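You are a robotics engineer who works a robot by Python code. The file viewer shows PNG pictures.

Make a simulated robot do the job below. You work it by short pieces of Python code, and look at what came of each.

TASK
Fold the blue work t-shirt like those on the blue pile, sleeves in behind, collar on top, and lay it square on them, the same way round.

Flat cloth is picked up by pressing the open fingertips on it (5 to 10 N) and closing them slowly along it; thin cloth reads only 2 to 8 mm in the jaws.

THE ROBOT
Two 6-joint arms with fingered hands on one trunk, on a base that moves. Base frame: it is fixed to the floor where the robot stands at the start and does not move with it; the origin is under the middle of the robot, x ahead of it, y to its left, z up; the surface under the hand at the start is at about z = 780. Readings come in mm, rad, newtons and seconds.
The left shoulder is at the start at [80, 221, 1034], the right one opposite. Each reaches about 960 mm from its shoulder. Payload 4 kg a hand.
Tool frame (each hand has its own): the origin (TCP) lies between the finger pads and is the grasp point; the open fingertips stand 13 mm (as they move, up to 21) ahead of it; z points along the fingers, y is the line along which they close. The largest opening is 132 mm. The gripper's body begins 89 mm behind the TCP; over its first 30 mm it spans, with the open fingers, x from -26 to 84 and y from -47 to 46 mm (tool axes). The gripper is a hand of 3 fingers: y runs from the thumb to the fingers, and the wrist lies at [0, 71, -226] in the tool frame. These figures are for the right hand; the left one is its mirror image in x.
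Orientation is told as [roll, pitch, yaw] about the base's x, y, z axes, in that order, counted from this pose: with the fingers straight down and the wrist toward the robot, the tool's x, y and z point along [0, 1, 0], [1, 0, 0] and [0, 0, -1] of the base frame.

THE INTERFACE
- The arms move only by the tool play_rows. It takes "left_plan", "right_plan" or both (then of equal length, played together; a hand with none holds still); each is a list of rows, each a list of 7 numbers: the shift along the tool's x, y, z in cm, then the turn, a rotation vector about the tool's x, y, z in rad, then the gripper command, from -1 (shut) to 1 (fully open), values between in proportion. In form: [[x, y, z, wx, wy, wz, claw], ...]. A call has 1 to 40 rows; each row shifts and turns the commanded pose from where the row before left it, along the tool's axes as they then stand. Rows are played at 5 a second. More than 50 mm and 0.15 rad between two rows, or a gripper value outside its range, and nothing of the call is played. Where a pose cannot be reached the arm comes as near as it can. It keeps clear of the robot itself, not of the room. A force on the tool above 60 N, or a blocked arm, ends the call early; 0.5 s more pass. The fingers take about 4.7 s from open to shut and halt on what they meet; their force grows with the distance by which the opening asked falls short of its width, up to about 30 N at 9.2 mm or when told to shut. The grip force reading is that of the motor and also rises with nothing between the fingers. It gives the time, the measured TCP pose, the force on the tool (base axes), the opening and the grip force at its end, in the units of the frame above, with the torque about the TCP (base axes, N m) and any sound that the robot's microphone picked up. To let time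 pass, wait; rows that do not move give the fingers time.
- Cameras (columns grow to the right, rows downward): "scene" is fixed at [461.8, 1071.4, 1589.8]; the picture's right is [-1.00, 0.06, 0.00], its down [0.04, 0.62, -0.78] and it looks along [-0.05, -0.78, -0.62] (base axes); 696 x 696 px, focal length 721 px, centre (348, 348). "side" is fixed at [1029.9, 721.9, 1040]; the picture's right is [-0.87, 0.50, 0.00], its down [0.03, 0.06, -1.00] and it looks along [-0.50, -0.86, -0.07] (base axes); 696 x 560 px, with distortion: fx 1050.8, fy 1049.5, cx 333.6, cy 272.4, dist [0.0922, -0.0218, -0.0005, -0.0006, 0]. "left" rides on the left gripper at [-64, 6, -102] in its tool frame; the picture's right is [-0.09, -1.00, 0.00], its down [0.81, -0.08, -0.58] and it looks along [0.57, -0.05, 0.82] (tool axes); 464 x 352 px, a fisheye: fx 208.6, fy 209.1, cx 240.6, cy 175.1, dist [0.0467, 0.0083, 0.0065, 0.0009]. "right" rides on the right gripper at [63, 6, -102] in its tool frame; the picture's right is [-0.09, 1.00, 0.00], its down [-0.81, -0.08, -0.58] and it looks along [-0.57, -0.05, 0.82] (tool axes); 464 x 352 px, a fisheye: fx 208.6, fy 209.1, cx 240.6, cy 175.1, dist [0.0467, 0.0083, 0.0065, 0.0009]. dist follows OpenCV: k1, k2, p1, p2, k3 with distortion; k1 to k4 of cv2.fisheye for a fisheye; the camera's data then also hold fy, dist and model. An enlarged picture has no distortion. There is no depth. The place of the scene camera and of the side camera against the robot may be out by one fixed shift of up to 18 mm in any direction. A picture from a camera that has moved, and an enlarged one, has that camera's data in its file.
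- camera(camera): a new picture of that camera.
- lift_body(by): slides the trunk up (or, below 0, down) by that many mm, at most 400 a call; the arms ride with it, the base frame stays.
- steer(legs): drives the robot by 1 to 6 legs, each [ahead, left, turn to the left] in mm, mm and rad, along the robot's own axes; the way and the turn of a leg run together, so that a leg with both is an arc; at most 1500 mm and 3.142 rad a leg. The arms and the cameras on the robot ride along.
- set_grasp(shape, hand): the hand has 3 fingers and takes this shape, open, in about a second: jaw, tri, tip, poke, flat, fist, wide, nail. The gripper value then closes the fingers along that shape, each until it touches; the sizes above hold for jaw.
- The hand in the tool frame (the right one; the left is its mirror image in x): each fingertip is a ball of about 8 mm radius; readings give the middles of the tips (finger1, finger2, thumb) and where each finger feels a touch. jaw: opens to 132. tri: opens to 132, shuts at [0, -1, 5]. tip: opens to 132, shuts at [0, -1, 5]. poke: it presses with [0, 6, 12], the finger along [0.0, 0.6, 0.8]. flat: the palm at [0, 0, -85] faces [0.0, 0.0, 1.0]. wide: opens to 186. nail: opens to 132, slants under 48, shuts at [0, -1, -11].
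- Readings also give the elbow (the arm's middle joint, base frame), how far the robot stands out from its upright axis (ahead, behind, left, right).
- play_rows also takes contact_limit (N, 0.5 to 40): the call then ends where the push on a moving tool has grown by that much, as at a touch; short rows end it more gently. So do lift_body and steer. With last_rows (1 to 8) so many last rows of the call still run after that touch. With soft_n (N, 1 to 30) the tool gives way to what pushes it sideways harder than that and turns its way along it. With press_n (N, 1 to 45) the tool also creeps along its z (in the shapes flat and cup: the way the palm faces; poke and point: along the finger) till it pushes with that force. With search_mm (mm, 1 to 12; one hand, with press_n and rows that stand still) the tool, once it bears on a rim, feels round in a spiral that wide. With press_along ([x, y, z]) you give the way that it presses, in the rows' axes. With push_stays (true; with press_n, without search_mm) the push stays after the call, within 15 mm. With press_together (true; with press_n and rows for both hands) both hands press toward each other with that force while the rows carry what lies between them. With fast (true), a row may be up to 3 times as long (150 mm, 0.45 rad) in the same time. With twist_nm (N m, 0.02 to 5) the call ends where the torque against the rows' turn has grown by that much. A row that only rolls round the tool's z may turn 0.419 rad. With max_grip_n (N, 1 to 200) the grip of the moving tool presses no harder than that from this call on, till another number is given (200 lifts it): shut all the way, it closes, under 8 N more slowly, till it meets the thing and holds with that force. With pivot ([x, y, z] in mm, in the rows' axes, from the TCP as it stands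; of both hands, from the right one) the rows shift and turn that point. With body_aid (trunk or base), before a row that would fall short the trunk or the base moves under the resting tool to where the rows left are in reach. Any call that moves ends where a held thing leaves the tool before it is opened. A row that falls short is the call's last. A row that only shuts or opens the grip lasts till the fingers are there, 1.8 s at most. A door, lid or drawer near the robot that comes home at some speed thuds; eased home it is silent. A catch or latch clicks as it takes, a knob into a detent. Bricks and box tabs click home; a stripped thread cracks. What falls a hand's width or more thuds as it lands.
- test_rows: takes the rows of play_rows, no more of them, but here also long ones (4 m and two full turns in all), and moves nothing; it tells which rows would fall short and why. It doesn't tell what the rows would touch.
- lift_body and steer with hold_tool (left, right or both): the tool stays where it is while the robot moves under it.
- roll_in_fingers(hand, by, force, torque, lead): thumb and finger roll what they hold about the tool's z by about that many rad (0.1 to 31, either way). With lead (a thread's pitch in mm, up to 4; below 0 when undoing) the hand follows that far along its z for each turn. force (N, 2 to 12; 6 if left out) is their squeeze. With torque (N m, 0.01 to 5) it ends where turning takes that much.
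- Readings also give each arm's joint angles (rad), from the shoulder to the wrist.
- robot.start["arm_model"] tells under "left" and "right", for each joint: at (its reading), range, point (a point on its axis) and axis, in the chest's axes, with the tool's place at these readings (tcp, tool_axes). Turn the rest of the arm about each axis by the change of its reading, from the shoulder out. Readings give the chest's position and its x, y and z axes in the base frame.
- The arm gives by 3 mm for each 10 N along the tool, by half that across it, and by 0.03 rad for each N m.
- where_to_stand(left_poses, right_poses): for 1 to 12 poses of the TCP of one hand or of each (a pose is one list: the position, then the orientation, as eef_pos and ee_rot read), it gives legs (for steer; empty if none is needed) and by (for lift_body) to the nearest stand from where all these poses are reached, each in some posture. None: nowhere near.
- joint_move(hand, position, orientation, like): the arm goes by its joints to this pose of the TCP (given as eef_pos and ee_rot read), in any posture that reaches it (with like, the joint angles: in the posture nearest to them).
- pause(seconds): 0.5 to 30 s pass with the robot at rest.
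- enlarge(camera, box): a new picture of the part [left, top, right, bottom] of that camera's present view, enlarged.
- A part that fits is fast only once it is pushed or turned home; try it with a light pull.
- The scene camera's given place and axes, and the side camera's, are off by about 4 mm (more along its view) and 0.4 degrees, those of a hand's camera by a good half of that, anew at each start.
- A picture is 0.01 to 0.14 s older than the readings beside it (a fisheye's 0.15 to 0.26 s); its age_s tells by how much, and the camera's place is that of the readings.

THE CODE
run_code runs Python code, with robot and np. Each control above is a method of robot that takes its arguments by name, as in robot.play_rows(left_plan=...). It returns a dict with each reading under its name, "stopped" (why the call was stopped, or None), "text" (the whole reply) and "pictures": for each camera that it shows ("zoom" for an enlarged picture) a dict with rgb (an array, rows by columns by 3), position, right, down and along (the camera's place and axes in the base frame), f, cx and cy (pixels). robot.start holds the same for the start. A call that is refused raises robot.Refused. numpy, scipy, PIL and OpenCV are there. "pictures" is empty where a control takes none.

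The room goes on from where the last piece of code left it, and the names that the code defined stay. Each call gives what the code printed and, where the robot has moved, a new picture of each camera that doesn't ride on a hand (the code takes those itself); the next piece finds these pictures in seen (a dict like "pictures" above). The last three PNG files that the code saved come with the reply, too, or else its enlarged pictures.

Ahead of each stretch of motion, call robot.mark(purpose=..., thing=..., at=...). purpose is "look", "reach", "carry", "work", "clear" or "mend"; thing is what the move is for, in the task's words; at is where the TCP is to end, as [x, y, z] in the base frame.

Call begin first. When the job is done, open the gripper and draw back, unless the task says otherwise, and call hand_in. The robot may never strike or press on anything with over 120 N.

Request:
begin()

```text
The code runs in /workdir/runs/start0.
time_s: 0.0
left_eef_pos: [281.1, 427.4, 445.0]
left_ee_rot: [0.372, -0.34, -0.063]
left_force: [0.0, 0.0, 0.0]
left_moment: [0.0, 0.0, 0.0]
left_grip_width: 131.9
left_gripper_force: 0.1
left_shape: jaw
left_fingertips: [[-12.8, 74.2, 5.3], [12.3, 74.6, 4.5], [0.0, -75.1, 3.9]]
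left_joint angles: [0.579, -0.412, 0.0, 2.07, -0.469, -1.777, -0.524]
left_elbow: [-16.0, 158.0, 675.0]
right_eef_pos: [225.6, -347.6, 1077.4]
right_ee_rot: [0.002, 0.005, -0.002]
right_force: [0.0, 0.0, 0.0]
right_moment: [0.0, 0.0, 0.0]
right_grip_width: 131.9
right_gripper_force: 0.1
right_shape: jaw
right_fingertips: [[11.9, 73.8, 4.9], [-11.5, 75.2, 5.0], [-0.1, -75.0, 5.4]]
right_joint angles: [0.531, 1.333, 0.0, 2.286, 0.367, 2.005, -0.26]
right_elbow: [402.0, -410.0, 982.0]
trunk travel left (down, up): [-286.0, 554.0]
robot x, y, heading: [2.2, -0.7, -0.004]
stands out: [490.0, 290.0, 450.0, 490.0]
chest position: [1.6, -0.7, 1033.4]
chest axes: [[1.0, 0.0, -0.0016], [0.0, 1.0, 0.0006], [0.0016, -0.0006, 1.0]]
at 0 s; pictures: scene, side
```

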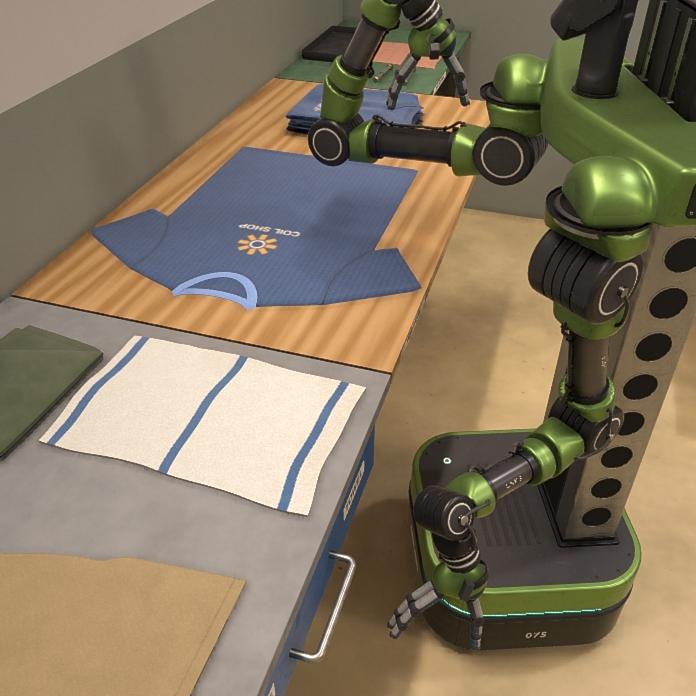

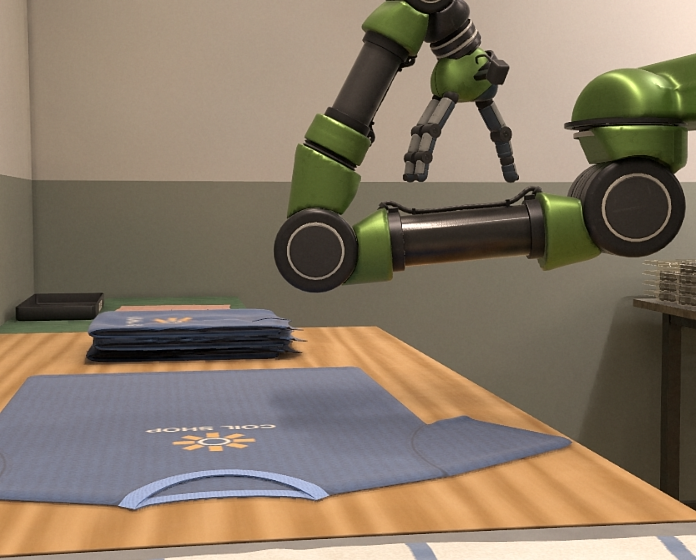

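```python
import numpy as np, json
from PIL import Image
print(robot.start.keys())
for k,v in robot.start['pictures'].items():
    print(k,{a:(b if a!='rgb' else b.shape) for a,b in v.items()})
print(robot.start['arm_model'])
z1=robot.enlarge(camera='scene',box=[270,60,450,170])
z2=robot.enlarge(camera='side',box=[60,270,330,400])
z3=robot.camera(camera='right')
Image.fromarray(z1['pictures']['zoom']['rgb']).save('a.png')
Image.fromarray(z2['pictures']['zoom']['rgb']).save('b.png')
Image.fromarray(z3['pictures']['right']['rgb']).save('c.png')
print(z1['text'])
```

```text
dict_keys(['stopped', 'text', 'time_s', 'left_eef_pos', 'left_ee_rot', 'left_force', 'left_moment', 'left_grip_width', 'left_gripper_force', 'left_shape', 'left_fingertips', 'left_joint angles', 'left_elbow', 'right_eef_pos', 'right_ee_rot', 'right_force', 'right_moment', 'right_grip_width', 'right_gripper_force', 'right_shape', 'right_fingertips', 'right_joint angles', 'right_elbow', 'trunk travel left (down, up)', 'robot x, y, heading', 'stands out', 'chest position', 'chest axes', 'pictures', 'arm_model'])
scene {'position': array([ 461.8, 1071.4, 1589.8]), 'right': array([-0.9981,  0.0612,  0.    ]), 'down': array([ 0.0381,  0.6208, -0.783 ]), 'along': array([-0.048 , -0.7816, -0.622 ]), 'f': 721.0, 'cx': 348.0, 'cy': 348.0, 'age_s': 0.047, 'rgb': (696, 696, 3)}
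right {'position': array([ 232. , -283.6, 1179.9]), 'right': array([ 0.9956, -0.0936, -0.0055]), 'down': array([-0.0734, -0.815 ,  0.5748]), 'along': array([-0.0583, -0.5718, -0.8183]), 'f': 208.6, 'cx': 240.6, 'cy': 175.1, 'fy': 209.1, 'dist': array([0.0467, 0.0083, 0.0065, 0.0009]), 'model': 'fisheye', 'age_s': 0.181, 'rgb': (352, 464, 3)}
left {'position': array([256. , 331.8, 514.9]), 'right': array([-0.9309, -0.0286, -0.3643]), 'down': array([-0.3145,  0.5705,  0.7587]), 'along': array([ 0.1861,  0.8208, -0.54  ]), 'f': 208.6, 'cx': 240.6, 'cy': 175.1, 'fy': 209.1, 'dist': array([0.0467, 0.0083, 0.0065, 0.0009]), 'model': 'fisheye', 'age_s': 0.21, 'rgb': (352, 464, 3)}
side {'position': array([1029.9,  721.9, 1040. ]), 'right': array([-0.8662,  0.4998,  0.    ]), 'down': array([ 0.0328,  0.0569, -0.9978]), 'along': array([-0.4987, -0.8643, -0.0656]), 'f': 1050.8, 'cx': 333.6, 'cy': 272.4, 'fy': 1049.5, 'dist': array([ 0.0922, -0.0218, -0.0005, -0.0006,  0.    ]), 'model': 'radial', 'age_s': 0.084, 'rgb': (560, 696, 3)}
{'left': {'at': [0.57962, -0.41172, 0.0, 2.07066, -0.46897, -1.77605, -0.52342], 'range': [[-1.8675, 1.8675], [-1.15192, 2.16421], [0.0, 0.0], [0.03491, 2.56563], [-2.86234, 2.86234], [-2.00713, 2.00713], [-3.00197, 3.00197]], 'point': [[78.2, 221.6, 103.7], [78.4, 221.5, 0.1], [40.9, 196.8, -103.0], [-17.5, 158.1, -358.8], [76.5, 219.6, -386.9], [270.3, 346.5, -366.2], [246.1, 367.6, -428.4]], 'axis': [[-0.0016, 0.0006, 1.0], [0.5477, -0.8367, 0.0014], [0.0, 0.0, 0.0], [0.5477, -0.8367, 0.0014], [-0.8333, -0.5456, -0.0889], [0.5225, -0.7248, -0.449], [0.3466, -0.3006, 0.8885]], 'slides': [False, False, False, False, False, False, False], 'tcp': [279.7, 428.0, -588.0], 'tool_axes': [[-0.0631, 0.9377, 0.3418], [0.9397, -0.0595, 0.3367], [0.3361, 0.3425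, -0.8774]]}, 'right': {'at': [0.53075, 1.33326, 0.0, 2.28568, 0.36669, 2.00591, -0.25936], 'range': [[-1.8675, 1.8675], [-1.15192, 2.16421], [0.0, 0.0], [0.03491, 2.56563], [-2.86234, 2.86234], [-2.00713, 2.00713], [-3.00197, 3.00197]], 'point': [[78.2, -220.1, 104.0], [78.4, -220.2, 0.4], [172.7, -275.5, -25.9], [400.5, -409.2, -50.3], [386.0, -400.7, 64.3], [293.5, -346.5, 270.7], [248.4, -346.4, 217.2]], 'axis': [[0.0016, -0.0006, -1.0], [-0.5062, -0.8624, -0.0002], [0.0, 0.0, 0.0], [-0.5062, -0.8624, -0.0002], [-0.3976, 0.2331, 0.8874], [-0.1982, -0.9662, 0.165], [-0.6448, 0.0017, -0.7643]], 'slides': [False, False, False, False, False, False, False], 'tcp': [222.2, -346.3, 45.2], 'tool_axes': [[0.0022, 1.0, 0.0004], [1.0, -0.0022, -0.0026], [-0.0026, 0.0004, -1.0]]}}
3.87 times; it has an f, cx and cy of its own
at 0 s; pictures: a.png, b.png, c.png
```

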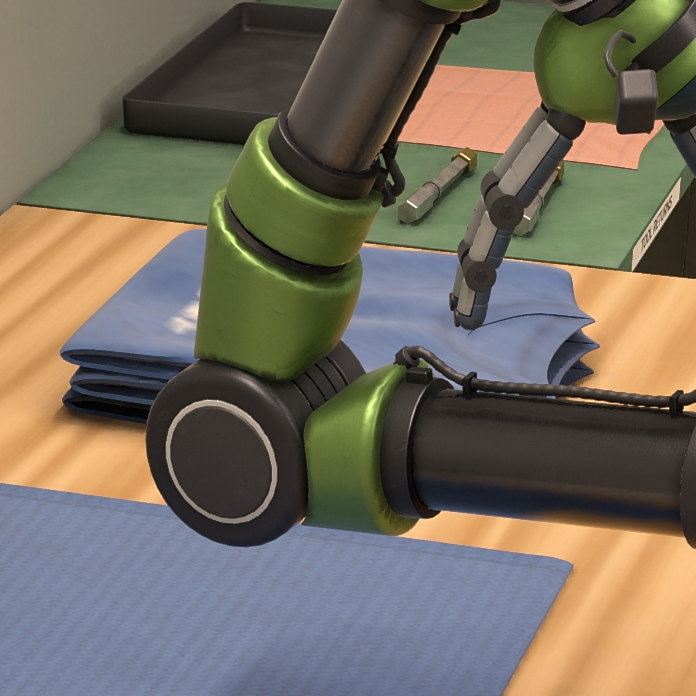

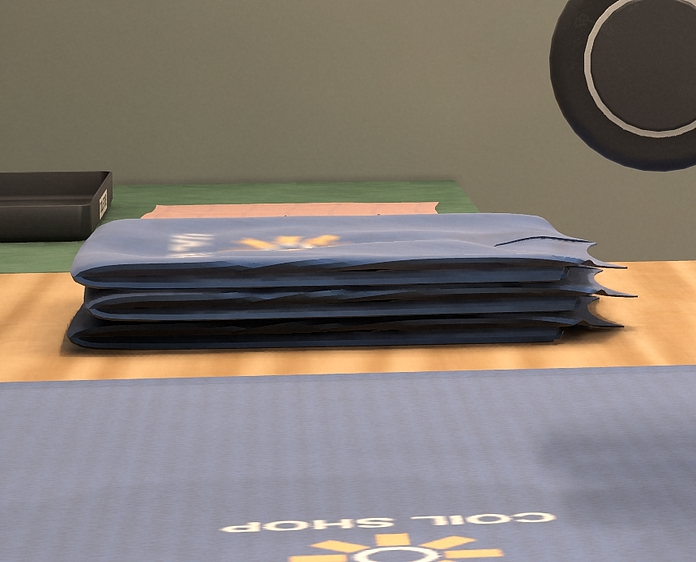

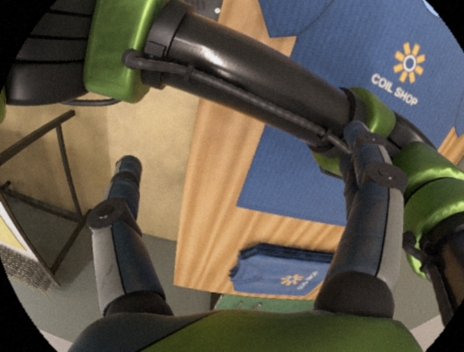

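```python
import cv2
def proj(c,P):
    P=np.asarray(P,float); sh=P.shape[:-1]; P=P.reshape(-1,3)
    d=P-np.array(c['position']); X=d@c['right'];Y=d@c['down'];Z=d@c['along']
    fx=c['f'];fy=c.get('fy',fx); m=c.get('model')
    if m=='fisheye':
        r=np.hypot(X,Y); th=np.arctan2(r,Z); k=c['dist']
        td=th*(1+k[0]*th**2+k[1]*th**4+k[2]*th**6+k[3]*th**8)
        x=X/np.maximum(r,1e-9)*td;y=Y/np.maximum(r,1e-9)*td
        bad=th>1.5
    else:
        x=X/Z;y=Y/Z; bad=Z<=0
        if m=='radial':
            k1,k2,p1,p2,k3=c['dist']; r2=x*x+y*y; bad=bad|(r2>0.6)
            s=1+k1*r2+k2*r2**2+k3*r2**3
            x,y=x*s+2*p1*x*y+p2*(r2+2*x*x), y*s+p1*(r2+2*y*y)+2*p2*x*y
    u=np.stack([fx*x+c['cx'],fy*y+c['cy']],-1); u[bad]=-1e4
    return u.reshape(sh+(2,))
def ray(c,uv):
    fx=c['f'];fy=c.get('fy',fx); m=c.get('model')
    x=(uv[0]-c['cx'])/fx;y=(uv[1]-c['cy'])/fy
    if m=='fisheye':
        td=np.hypot(x,y); th=td;k=c['dist']
        for i in range(30): th=td/(1+k[0]*th**2+k[1]*th**4+k[2]*th**6+k[3]*th**8)
        v=np.array([x/td*np.sin(th),y/td*np.sin(th),np.cos(th)])
    else:
        if m=='radial':
            x,y=cv2.undistortPoints(np.array([[[x,y]]],float),np.eye(3),np.array(c['dist'],float)).ravel()
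        v=np.array([x,y,1.])
    d=v[0]*np.array(c['right'])+v[1]*np.array(c['down'])+v[2]*np.array(c['along'])
    return d/np.linalg.norm(d)
def hit(c,uv,z=780):
    d=ray(c,uv);p=np.array(c['position']);return p+d*(z-p[2])/d[2]
def tri(*obs):
    A=np.zeros((3,3));b=np.zeros(3)
    for c,uv in obs:
        d=ray(c,uv);M=np.eye(3)-np.outer(d,d);A+=M;b+=M@np.array(c['position'])
    p=np.linalg.solve(A,b)
    return p,[np.linalg.norm(np.cross(p-c['position'],ray(c,uv))) for c,uv in obs]
def top(c,xr=(300,1250),yr=(-1150,350),z=780,s=0.7,name=None,grid=100):
    # picture: up = +x, left = +y
    H=int((xr[1]-xr[0])*s);W=int((yr[1]-yr[0])*s)
    X=xr[1]-(np.arange(H)+.5)/s;Y=yr[1]-(np.arange(W)+.5)/s
    P=np.stack(np.broadcast_arrays(X[:,None],Y[None,:],np.full((1,1),z)),-1)
    u=proj(c,P).astype(np.float32)
    im=cv2.remap(c['rgb'],u[...,0]-.5*0,u[...,1]-.5*0,cv2.INTER_CUBIC)
    im=np.ascontiguousarray(im)
    if grid:
        ov=im.copy()
        for x in range(int(np.ceil(xr[0]/grid))*grid,xr[1],grid):
            r=int((xr[1]-x)*s);cv2.line(ov,(0,r),(W,r),(255,255,255),1);cv2.putText(im,str(x),(2,r-2),0,0.4,(255,255,0),1);cv2.putText(ov,str(x),(2,r-2),0,0.4,(255,255,0),1)
        for y in range(int(np.ceil(yr[0]/grid))*grid,yr[1],grid):
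            r=int((yr[1]-y)*s);cv2.line(ov,(r,0),(r,H),(255,255,255),1);cv2.putText(im,str(y),(r+2,12),0,0.4,(255,255,0),1);cv2.putText(ov,str(y),(r+2,12),0,0.4,(255,255,0),1)
        im=cv2.addWeighted(im,.7,ov,.3,0)
    if name: Image.fromarray(im).save(name)
    return im
S0=robot.start['pictures']
top(S0['scene'],name='a.png');top(S0['side'],name='b.png');top(z3['pictures']['right'],name='c.png')
for n,a,b in [('hemfar',(243,147),(28,377)),('hemnear',(417,170),(359,367)),('sleeve near tip',(421,287),(571,441)),('sleeve near low',(397,248),(466,416)),('logo',(257,244),(212,441)),('collar far',(173,293),(120,505)),('collar near',(256,308),(328,498))]:
    print(n,tri((S0['scene'],a),(S0['side'],b)),hit(S0['scene'],a))
```

```text
hemfar (array([ 637.892685 , -872.2801472,  777.2367013]), [np.float64(2.0372956270254177), np.float64(2.0372956270253315)]) [ 635.77461555 -861.41128463  780.        ]
hemnear (array([ 173.75519763, -680.88358215,  781.90585256]), [np.float64(0.7301324837534645), np.float64(0.7301324837535904)]) [ 172.92597299 -683.48769981  780.        ]
sleeve near tip (array([ 240.4348042 , -131.12516347,  782.14946179]), [np.float64(0.39565017150453485), np.float64(0.3956501715046089)]) [ 239.91101271 -134.98634247  780.        ]
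sleeve near low (array([ 272.19344492, -276.54564663,  787.21187855]), [np.float64(1.1321220470364528), np.float64(1.132122047036615)]) [ 270.76012011 -290.68866669  780.        ]
logo (array([ 577.37419177, -326.67686104,  780.6125106 ]), [np.float64(0.6009332654386558), np.float64(0.600933265438575)]) [ 577.09704836 -326.69477917  780.        ]
collar far (array([ 739.19919264, -149.13450977,  778.04495752]), [np.float64(1.496225711402166), np.float64(1.4962257114023183)]) [ 737.38972365 -143.88348379  780.        ]
collar near (array([570.07997215, -85.6479021 , 776.65565304]), [np.float64(0.5359696847048475), np.float64(0.5359696847050016)]) [569.91750761 -81.72761793 780.        ]
at 0 s; pictures: a.png, b.png, c.png
```

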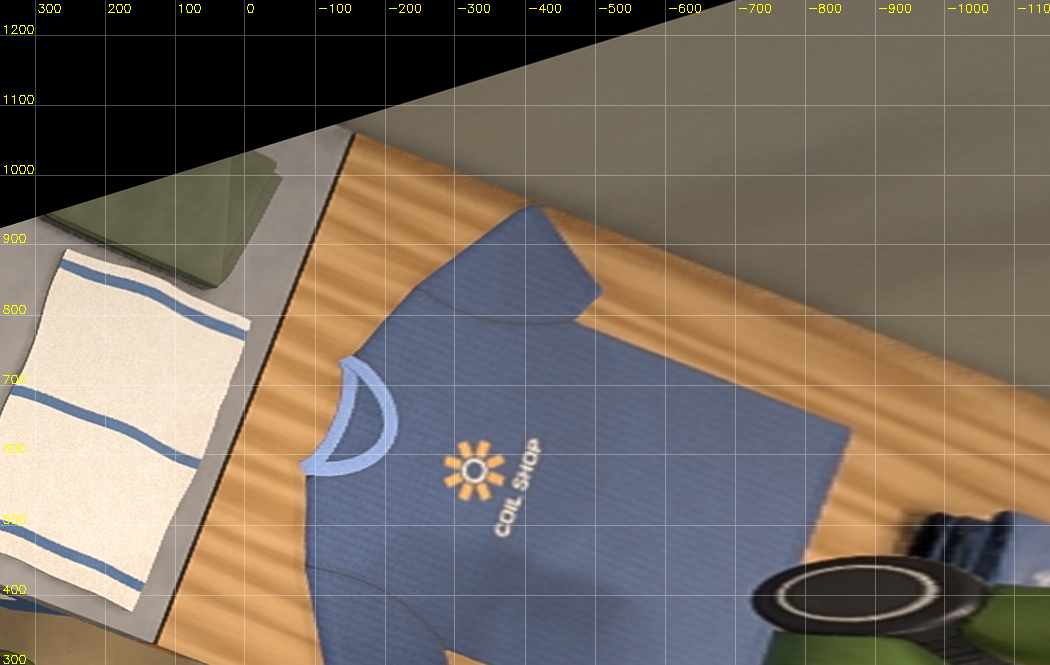

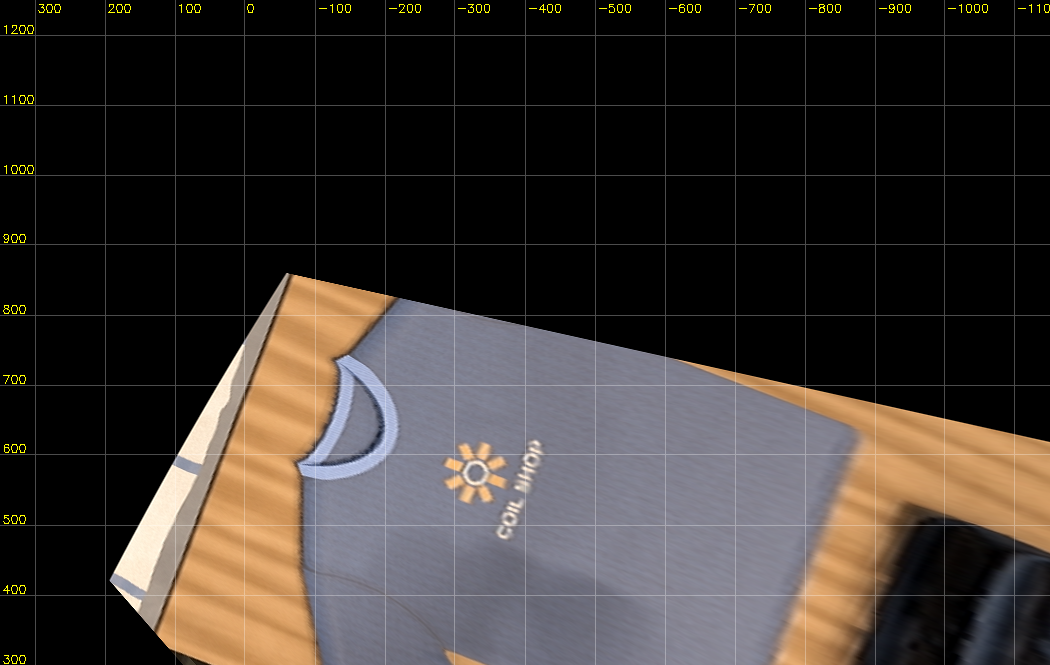

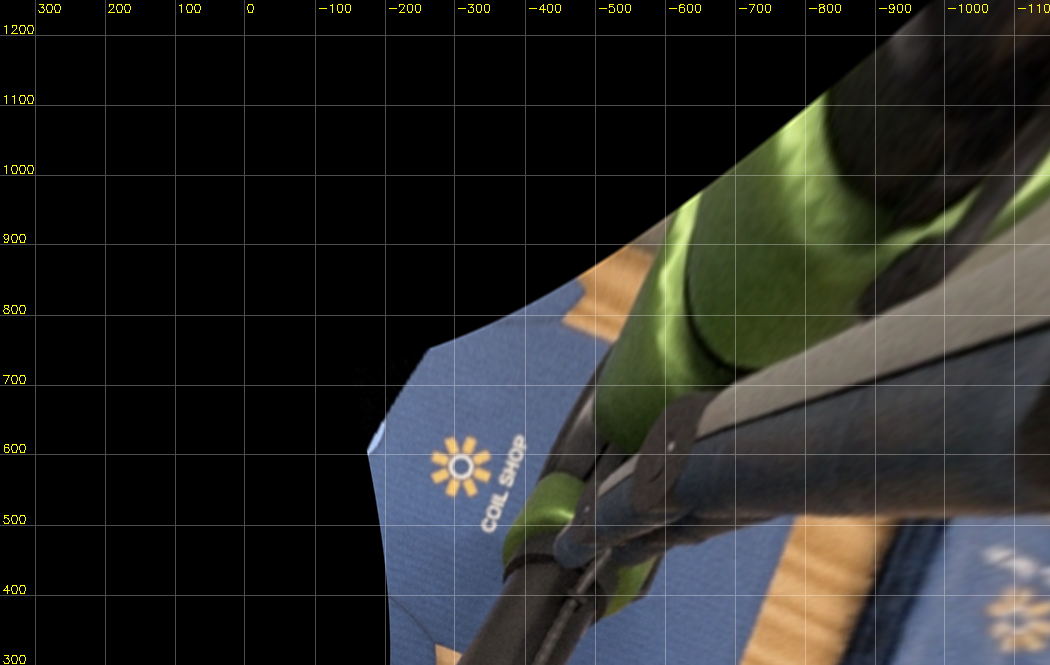

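```python
sc=S0['scene']
pts={'nearleft':(391,374),'farleft':(12,296),'farright':(275,78),'nearright':(487,101)}
for k,v in pts.items(): print(k,hit(sc,v))
a=hit(sc,pts['nearleft']);b=hit(sc,pts['nearright']);c=hit(sc,pts['farleft']);d=hit(sc,pts['farright'])
print(np.degrees(np.arctan2(*(c-a)[1::-1])),np.degrees(np.arctan2(*(a-b)[1::-1]))-90,np.degrees(np.arctan2(*(c-d)[1::-1]))-90)
TH=np.radians(-20.3)
U=np.array([np.cos(TH),np.sin(TH),0]);V=np.array([-np.sin(TH),np.cos(TH),0]);Zv=np.array([0,0,1.])
def W(u,v,z): return u*U+v*V+z*Zv
def T(p): p=np.asarray(p,float);return np.array([p@U,p@V,p[2]])
def topT(c,ur=(200,1150),vr=(-1300,300),z=780,s=0.7,name=None,grid=100):
    H=int((ur[1]-ur[0])*s);Wd=int((vr[1]-vr[0])*s)
    X=ur[1]-(np.arange(H)+.5)/s;Y=vr[1]-(np.arange(Wd)+.5)/s
    P=X[:,None,None]*U+Y[None,:,None]*V+z*Zv
    u=proj(c,P).astype(np.float32)
    im=np.ascontiguousarray(cv2.remap(c['rgb'],u[...,0],u[...,1],cv2.INTER_CUBIC))
    if grid:
        ov=im.copy()
        for x in range(int(np.ceil(ur[0]/grid))*grid,ur[1],grid):
            r=int((ur[1]-x)*s);cv2.line(ov,(0,r),(Wd,r),(255,255,255),1)
            for q in (im,ov):cv2.putText(q,str(x),(2,r-2),0,0.4,(255,255,0),1)
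        for y in range(int(np.ceil(vr[0]/grid))*grid,vr[1],grid):
            r=int((vr[1]-y)*s);cv2.line(ov,(r,0),(r,H),(255,255,255),1)
            for q in (im,ov):cv2.putText(q,str(y),(r+2,12),0,0.4,(255,255,0),1)
        im=cv2.addWeighted(im,.7,ov,.3,0)
    if name: Image.fromarray(im).save(name)
    return im
for k,v in pts.items(): print(k,T(hit(sc,v)))
zs=robot.enlarge(camera='scene',box=[70,20,470,420])['pictures']['zoom']
topT(zs,name='a.png')
topT(z3['pictures']['right'],z=840,ur=(250,950),vr=(-1300,-600),s=1.2,name='b.png')
topT(z1['pictures']['zoom'],z=840,ur=(250,950),vr=(-1300,-600),s=1.2,name='c.png')
```

```text
nearleft [329.59870769 130.42559669 780.        ]
farleft [1055.1740356  -152.75236034  780.        ]
farright [  557.33646348 -1441.56259285   780.        ]
nearright [ -118.43247411 -1177.60510513   780.        ]
-21.319735795054473 -18.90753427901697 -21.120392983253197
nearleft [263.87769144 236.67426634 780.        ]
farleft [1042.63129174  222.81274306  780.        ]
farright [ 1022.84915938 -1158.66571528   780.        ]
nearright [  297.47668747 -1145.55124502   780.        ]
at 0 s; pictures: a.png, b.png, c.png
```

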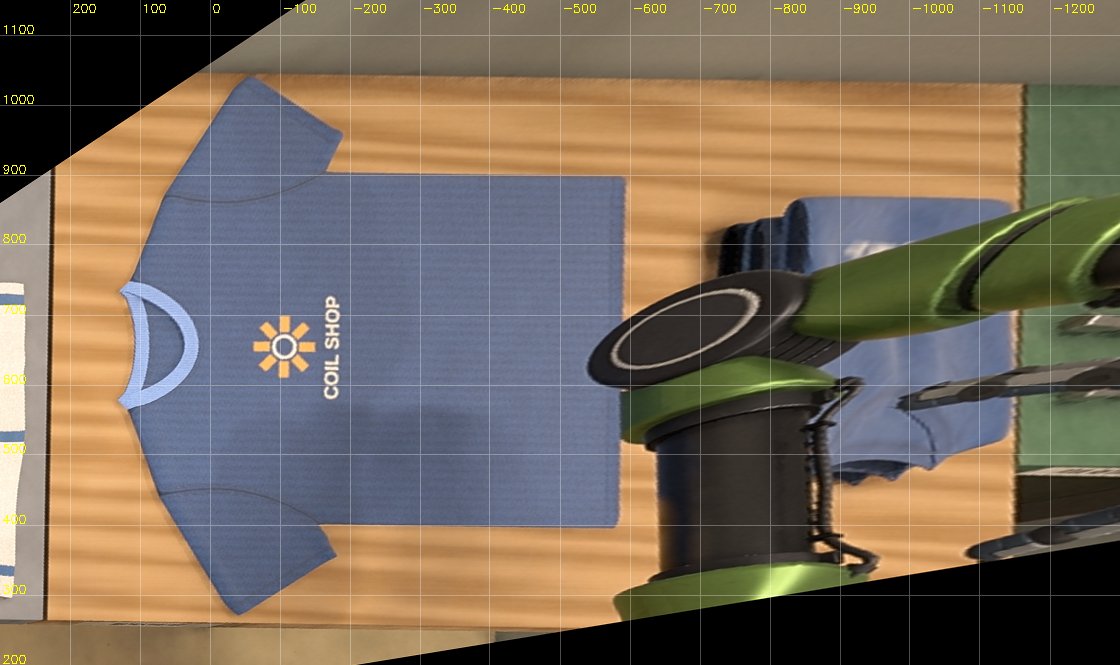

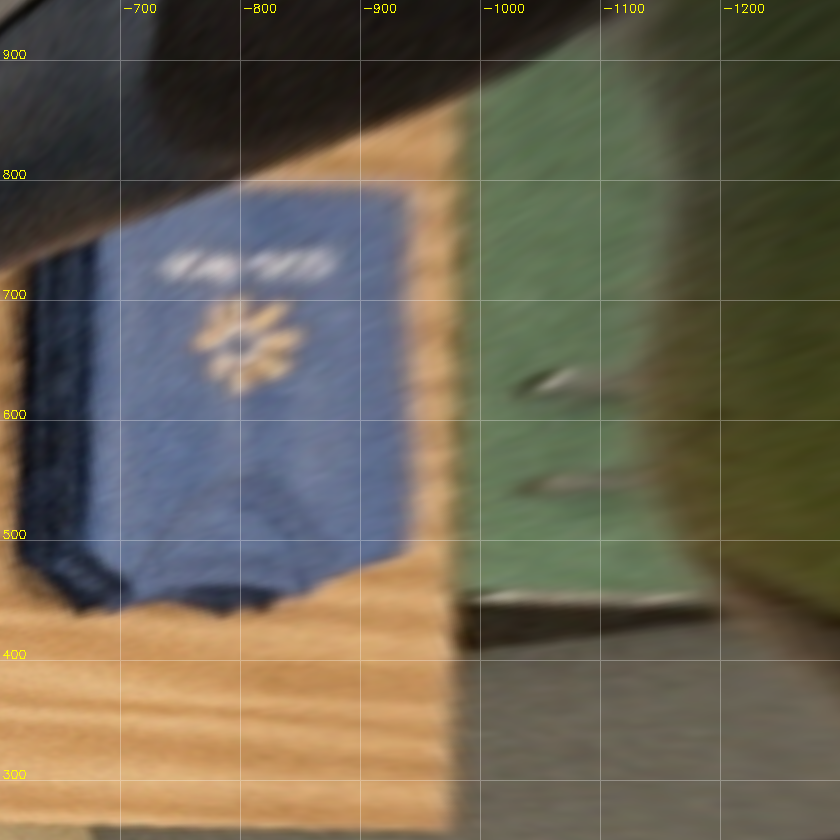

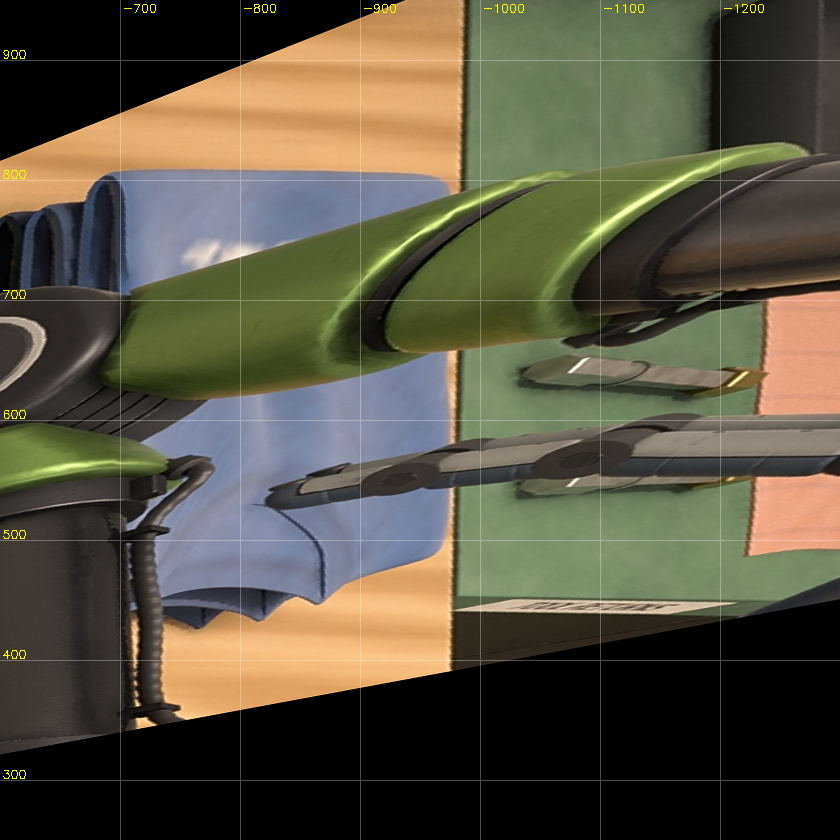

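```python
TH=np.radians(-21.2)
U=np.array([np.cos(TH),np.sin(TH),0]);V=np.array([-np.sin(TH),np.cos(TH),0])
a=robot.enlarge(camera='side',box=[100,440,340,540])['pictures']['zoom']
b=robot.enlarge(camera='side',box=[200,290,320,380])['pictures']['zoom']
Image.fromarray(np.vstack([a['rgb'],b['rgb']])).save('a.png')
c=robot.enlarge(camera='scene',box=[330,300,696,666])['pictures']['zoom']
Image.fromarray(c['rgb']).save('b.png')
l=robot.camera(camera='left')['pictures']['left']
r=robot.camera(camera='right')['pictures']['right']
Image.fromarray(np.hstack([l['rgb'],r['rgb']])).resize((1392,528),Image.LANCZOS).save('c.png')
for uv in [(412,480),(430,437),(425,590),(500,617),(600,610),(640,570)]:
    print(uv,hit(sc,uv,250).round(),hit(sc,uv,300).round())
```

```text
(412, 480) [235. -88. 250.] [243. -45. 300.]
(430, 437) [ 169. -230.  250.] [ 180. -181.  300.]
(425, 590) [247. 213. 250.] [255. 245. 300.]
(500, 617) [104. 284. 250.] [117. 314. 300.]
(600, 610) [-104.  281.  250.] [-83. 311. 300.]
(640, 570) [-222.  193.  250.] [-196.  226.  300.]
at 0 s; pictures: a.png, b.png, c.png
```

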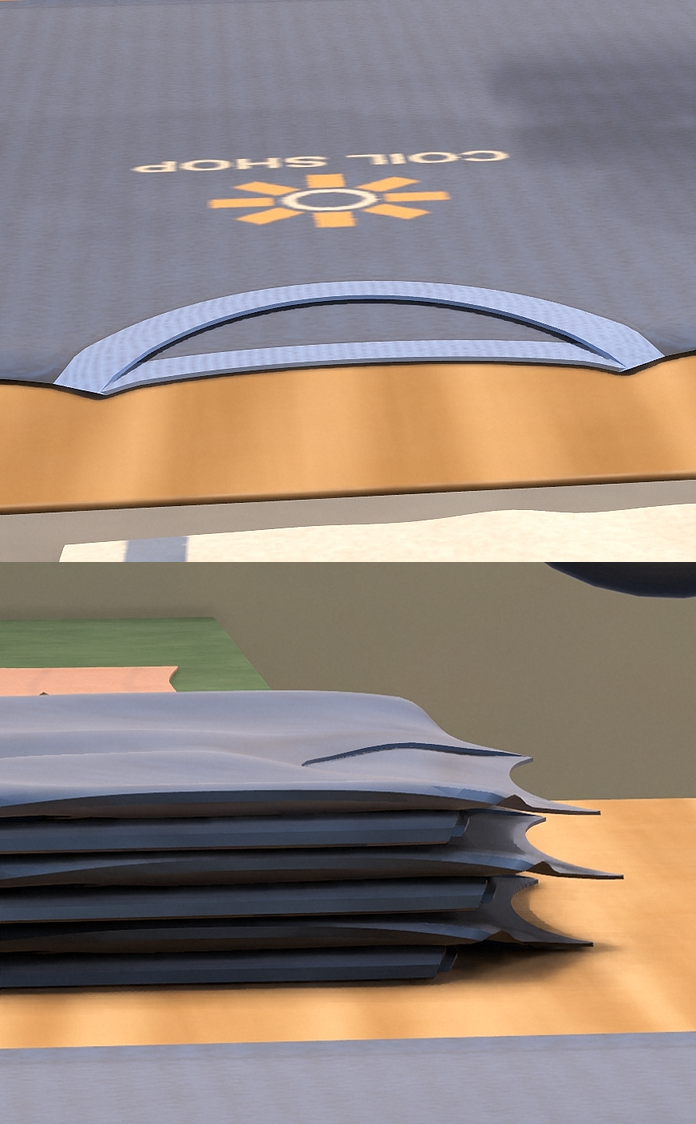

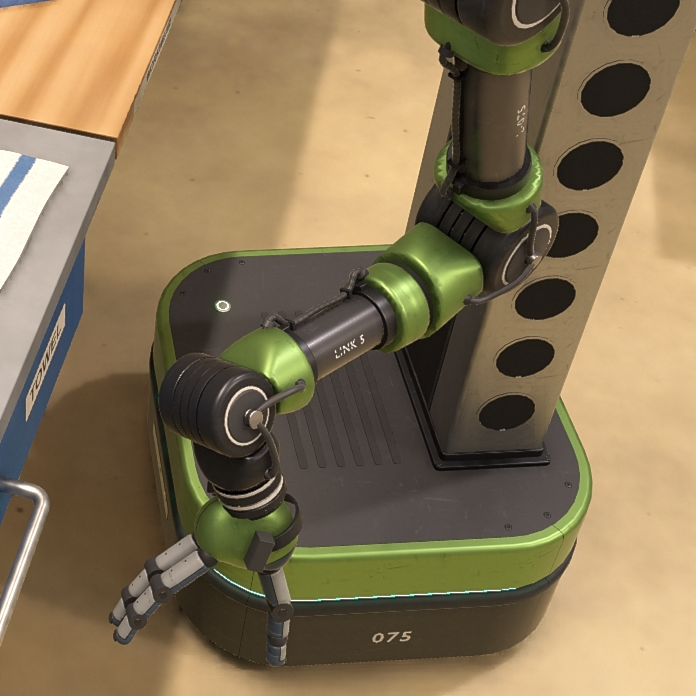

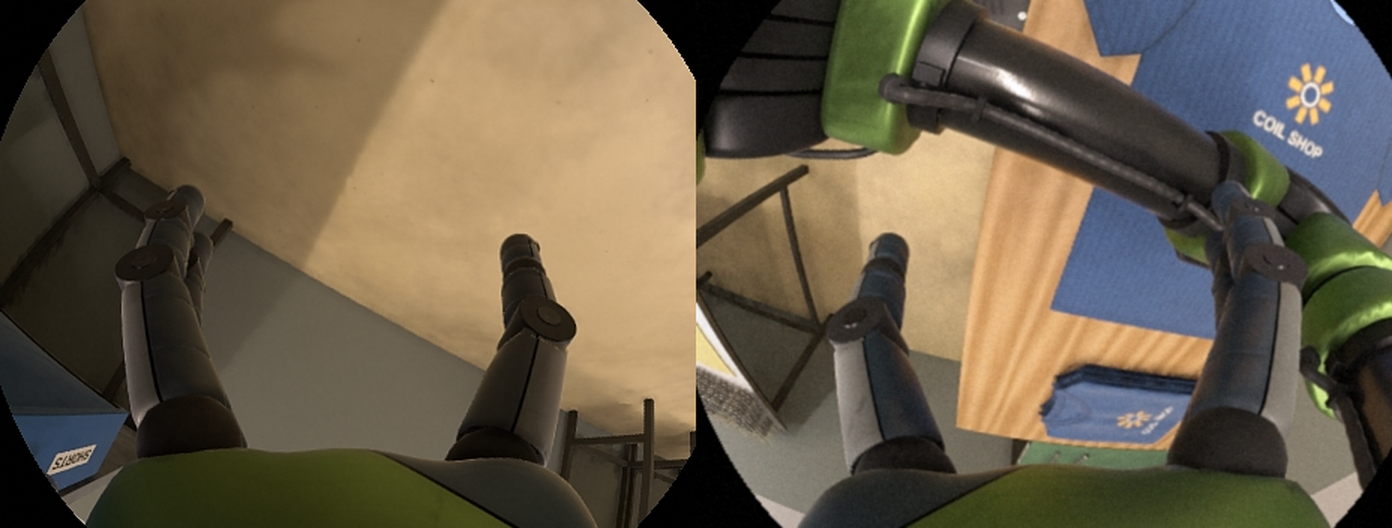

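```python
from scipy.spatial.transform import Rotation as Ro, Slerp
from scipy.optimize import least_squares
AM=robot.start['arm_model']
R0=np.array([[0,1,0],[1,0,0],[0,0,-1.]]).T
def rpy2R(r): return Ro.from_euler('xyz',r).as_matrix()@R0
def R2rpy(R): return Ro.from_matrix(R@R0.T).as_euler('xyz')
print(rpy2R(robot.start['left_ee_rot']).round(3), np.array(AM['left']['tool_axes']))
def rot(a,t):
    K=np.array([[0,-a[2],a[1]],[a[2],0,-a[0]],[-a[1],a[0],0]]);return np.eye(3)+np.sin(t)*K+(1-np.cos(t))*K@K
IDX=[0,1,3,4,5,6]
def fk(h,q):
    m=AM[h];R=np.eye(3);t=np.zeros(3);pts=[]
    for i in range(7):
        p=np.array(m['point'][i]);pts.append(R@p+t)
        if i==2: continue
        a=np.array(m['axis'][i]);a=a/np.linalg.norm(a)
        Ri=rot(a,q[i]-m['at'][i]); t=R@(p-Ri@p)+t;R=R@Ri
    return R@np.array(m['tcp'])+t, R@np.array(m['tool_axes']).T, np.array(pts)
for h in ('left','right'):
    print(h,[np.round(x,2) for x in fk(h,np.zeros(7))])
```

```text
[[-0.062  0.941  0.333]
 [ 0.937 -0.059  0.343]
 [ 0.343  0.333 -0.878]] [[-0.0631  0.9377  0.3418]
 [ 0.9397 -0.0595  0.3367]
 [ 0.3361  0.3425 -0.8774]]
left [array([ 170.65,  220.87, -934.99]), array([[ 0.  ,  0.77,  0.64],
       [ 1.  ,  0.  , -0.  ],
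       [-0.  ,  0.64, -0.77]]), array([[ 7.8200e+01,  2.2160e+02,  1.0370e+02],
       [ 7.8370e+01,  2.2149e+02,  1.0000e-01],
       [ 7.8550e+01,  2.2143e+02, -1.1235e+02],
       [ 1.1687e+02,  2.2123e+02, -3.7479e+02],
       [ 7.9050e+01,  2.2118e+02, -4.8424e+02],
       [ 7.9410e+01,  2.2105e+02, -7.1681e+02],
       [ 7.9600e+01,  2.2102e+02, -7.8681e+02]])]
right [array([ 170.91, -220.86, -934.78]), array([[-0.  ,  0.76,  0.64],
       [ 1.  ,  0.  , -0.  ],
       [-0.  ,  0.64, -0.76]]), array([[ 7.8200e+01, -2.2010e+02,  1.0400e+02],
       [ 7.8410e+01, -2.2018e+02,  4.0000e-01],
       [ 7.8570e+01, -2.2022e+02, -1.1204e+02],
       [ 1.1698e+02, -2.2039e+02, -3.7450e+02],
       [ 7.9250e+01, -2.2046e+02, -4.8401e+02],
       [ 7.9640e+01, -2.2065e+02, -7.1659e+02],
       [ 7.9790e+01, -2.2072e+02, -7.8657e+02]])]
at 0 s; pictures: none, as the robot has not moved
```

```python
zs=robot.enlarge(camera='scene',box=[80,120,440,330])['pictures']['zoom']
topT(zs,ur=(230,1080),vr=(-700,250),s=1.1,z=783,name='a.png',grid=50)
def Rtool(yaw,lean=0,side=0):
    # yaw: deg of tool y from +u ; lean: deg, + = hand's top leans toward +u ; side: + = top leans toward +v
    return rot(-U,np.radians(side))@rot(V,np.radians(lean))@rot(Zv,TH+np.radians(yaw))@R0
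def chest(ub,vb,zc,hd=0): return W(ub,vb,zc),rot(Zv,TH+np.radians(hd))
def ik1(h,p,R,q0):
    rg=np.array(AM[h]['range'])[IDX]
    def f(x):
        q=np.zeros(7);q[IDX]=x;pp,RR,_=fk(h,q)
        return np.r_[(pp-p)/200,Ro.from_matrix(RR@R.T).as_rotvec()]
    x0=np.clip(np.array(q0)[IDX],rg[:,0]+1e-3,rg[:,1]-1e-3)
    s=least_squares(f,x0,bounds=(rg[:,0],rg[:,1]),max_nfev=40,xtol=1e-5,ftol=1e-5)
    q=np.zeros(7);q[IDX]=s.x
    return q,np.linalg.norm(s.fun)*200,np.min(np.minimum(s.x-rg[:,0],rg[:,1]-s.x))
def ikall(h,P,R,C):
    p=C[1].T@(P-C[0]);Rr=C[1].T@R;out=[]
    az=np.arctan2(p[1]-(221 if h=='left' else -221),p[0]-78)*(1 if h=='left' else -1)
    for j5,j6,j7 in [(0,1.2,0),(0,1.2,2.5),(0,1.2,-2.5),(2,-1.2,0),(-2,-1.2,0),(2,-1.2,2.5),(-2,-1.2,-2.5)]:
        q,e,m=ik1(h,p,Rr,[az,.6,0,1.2,j5,j6,j7])
        if e<1 and not any(np.abs(q-o[0]).max()<.1 for o in out): out.append((q,m))
    return out
import time;t0=time.time()
np.set_printoptions(suppress=True,precision=2,linewidth=200)
C=chest(40,-245,1350)
for h,v in (('left',60),('right',-550)):
  for yaw in (0,180):
    for u,z,lean in [(520,795,0),(760,1020,-30),(430,810,-45),(690,795,0),(440,1020,0),(690,810,35)]:
        o=ikall(h,W(u,v,z),Rtool(yaw,lean),C)
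        print(h,yaw,(u,z,lean),[(q[IDX].round(2).tolist(),round(m,2)) for q,m in o])
print(time.time()-t0)
```

```text
left 0 (520, 795, 0) []
left 0 (760, 1020, -30) []
left 0 (430, 810, -45) [([0.39, -0.44, 2.19, 0.03, -1.67, -0.39], np.float64(0.33))]
left 0 (690, 795, 0) []
left 0 (440, 1020, 0) []
left 0 (690, 810, 35) []
left 180 (520, 795, 0) [([0.25, -0.1, 1.92, 0.17, -1.14, 2.88], np.float64(0.13))]
left 180 (760, 1020, -30) [([0.18, 0.37, 1.81, 0.2, -0.97, 2.97], np.float64(0.04))]
left 180 (430, 810, -45) [([0.69, -0.64, 2.01, -1.46, 0.69, -1.79], np.float64(0.51)), ([0.69, -0.65, 2.01, 1.69, -0.69, 1.35], np.float64(0.51))]
left 180 (690, 795, 0) [([0.17, 0.35, 1.36, 0.12, -1.02, 2.95], np.float64(0.05))]
left 180 (440, 1020, 0) [([0.32, 0.03, 2.55, 0.22, -1.9, 2.96], np.float64(0.02))]
left 180 (690, 810, 35) [([0.13, 1.05, 0.14, 0.02, -1.1, 3.0], np.float64(0.0))]
right 0 (520, 795, 0) []
right 0 (760, 1020, -30) []
right 0 (430, 810, -45) [([0.4, -0.44, 2.19, 0.03, -1.67, -0.39], np.float64(0.33))]
right 0 (690, 795, 0) []
right 0 (440, 1020, 0) []
right 0 (690, 810, 35) []
right 180 (520, 795, 0) [([0.25, -0.1, 1.92, 0.18, -1.14, 2.87], np.float64(0.13))]
right 180 (760, 1020, -30) [([0.18, 0.37, 1.8, 0.2, -0.97, 2.96], np.float64(0.04))]
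right 180 (430, 810, -45) [([0.7, -0.64, 2.0, -1.46, 0.7, -1.79], np.float64(0.51)), ([0.7, -0.64, 2.0, 1.68, -0.7, 1.35], np.float64(0.51))]
right 180 (690, 795, 0) [([0.17, 0.35, 1.36, 0.13, -1.02, 2.95], np.float64(0.06))]
right 180 (440, 1020, 0) [([0.33, 0.03, 2.55, 0.22, -1.9, 2.96], np.float64(0.02))]
right 180 (690, 810, 35) [([0.13, 1.04, 0.16, 0.02, -1.12, 3.0], np.float64(0.0))]
7.49926233291626
at 0 s; pictures: a.png
```

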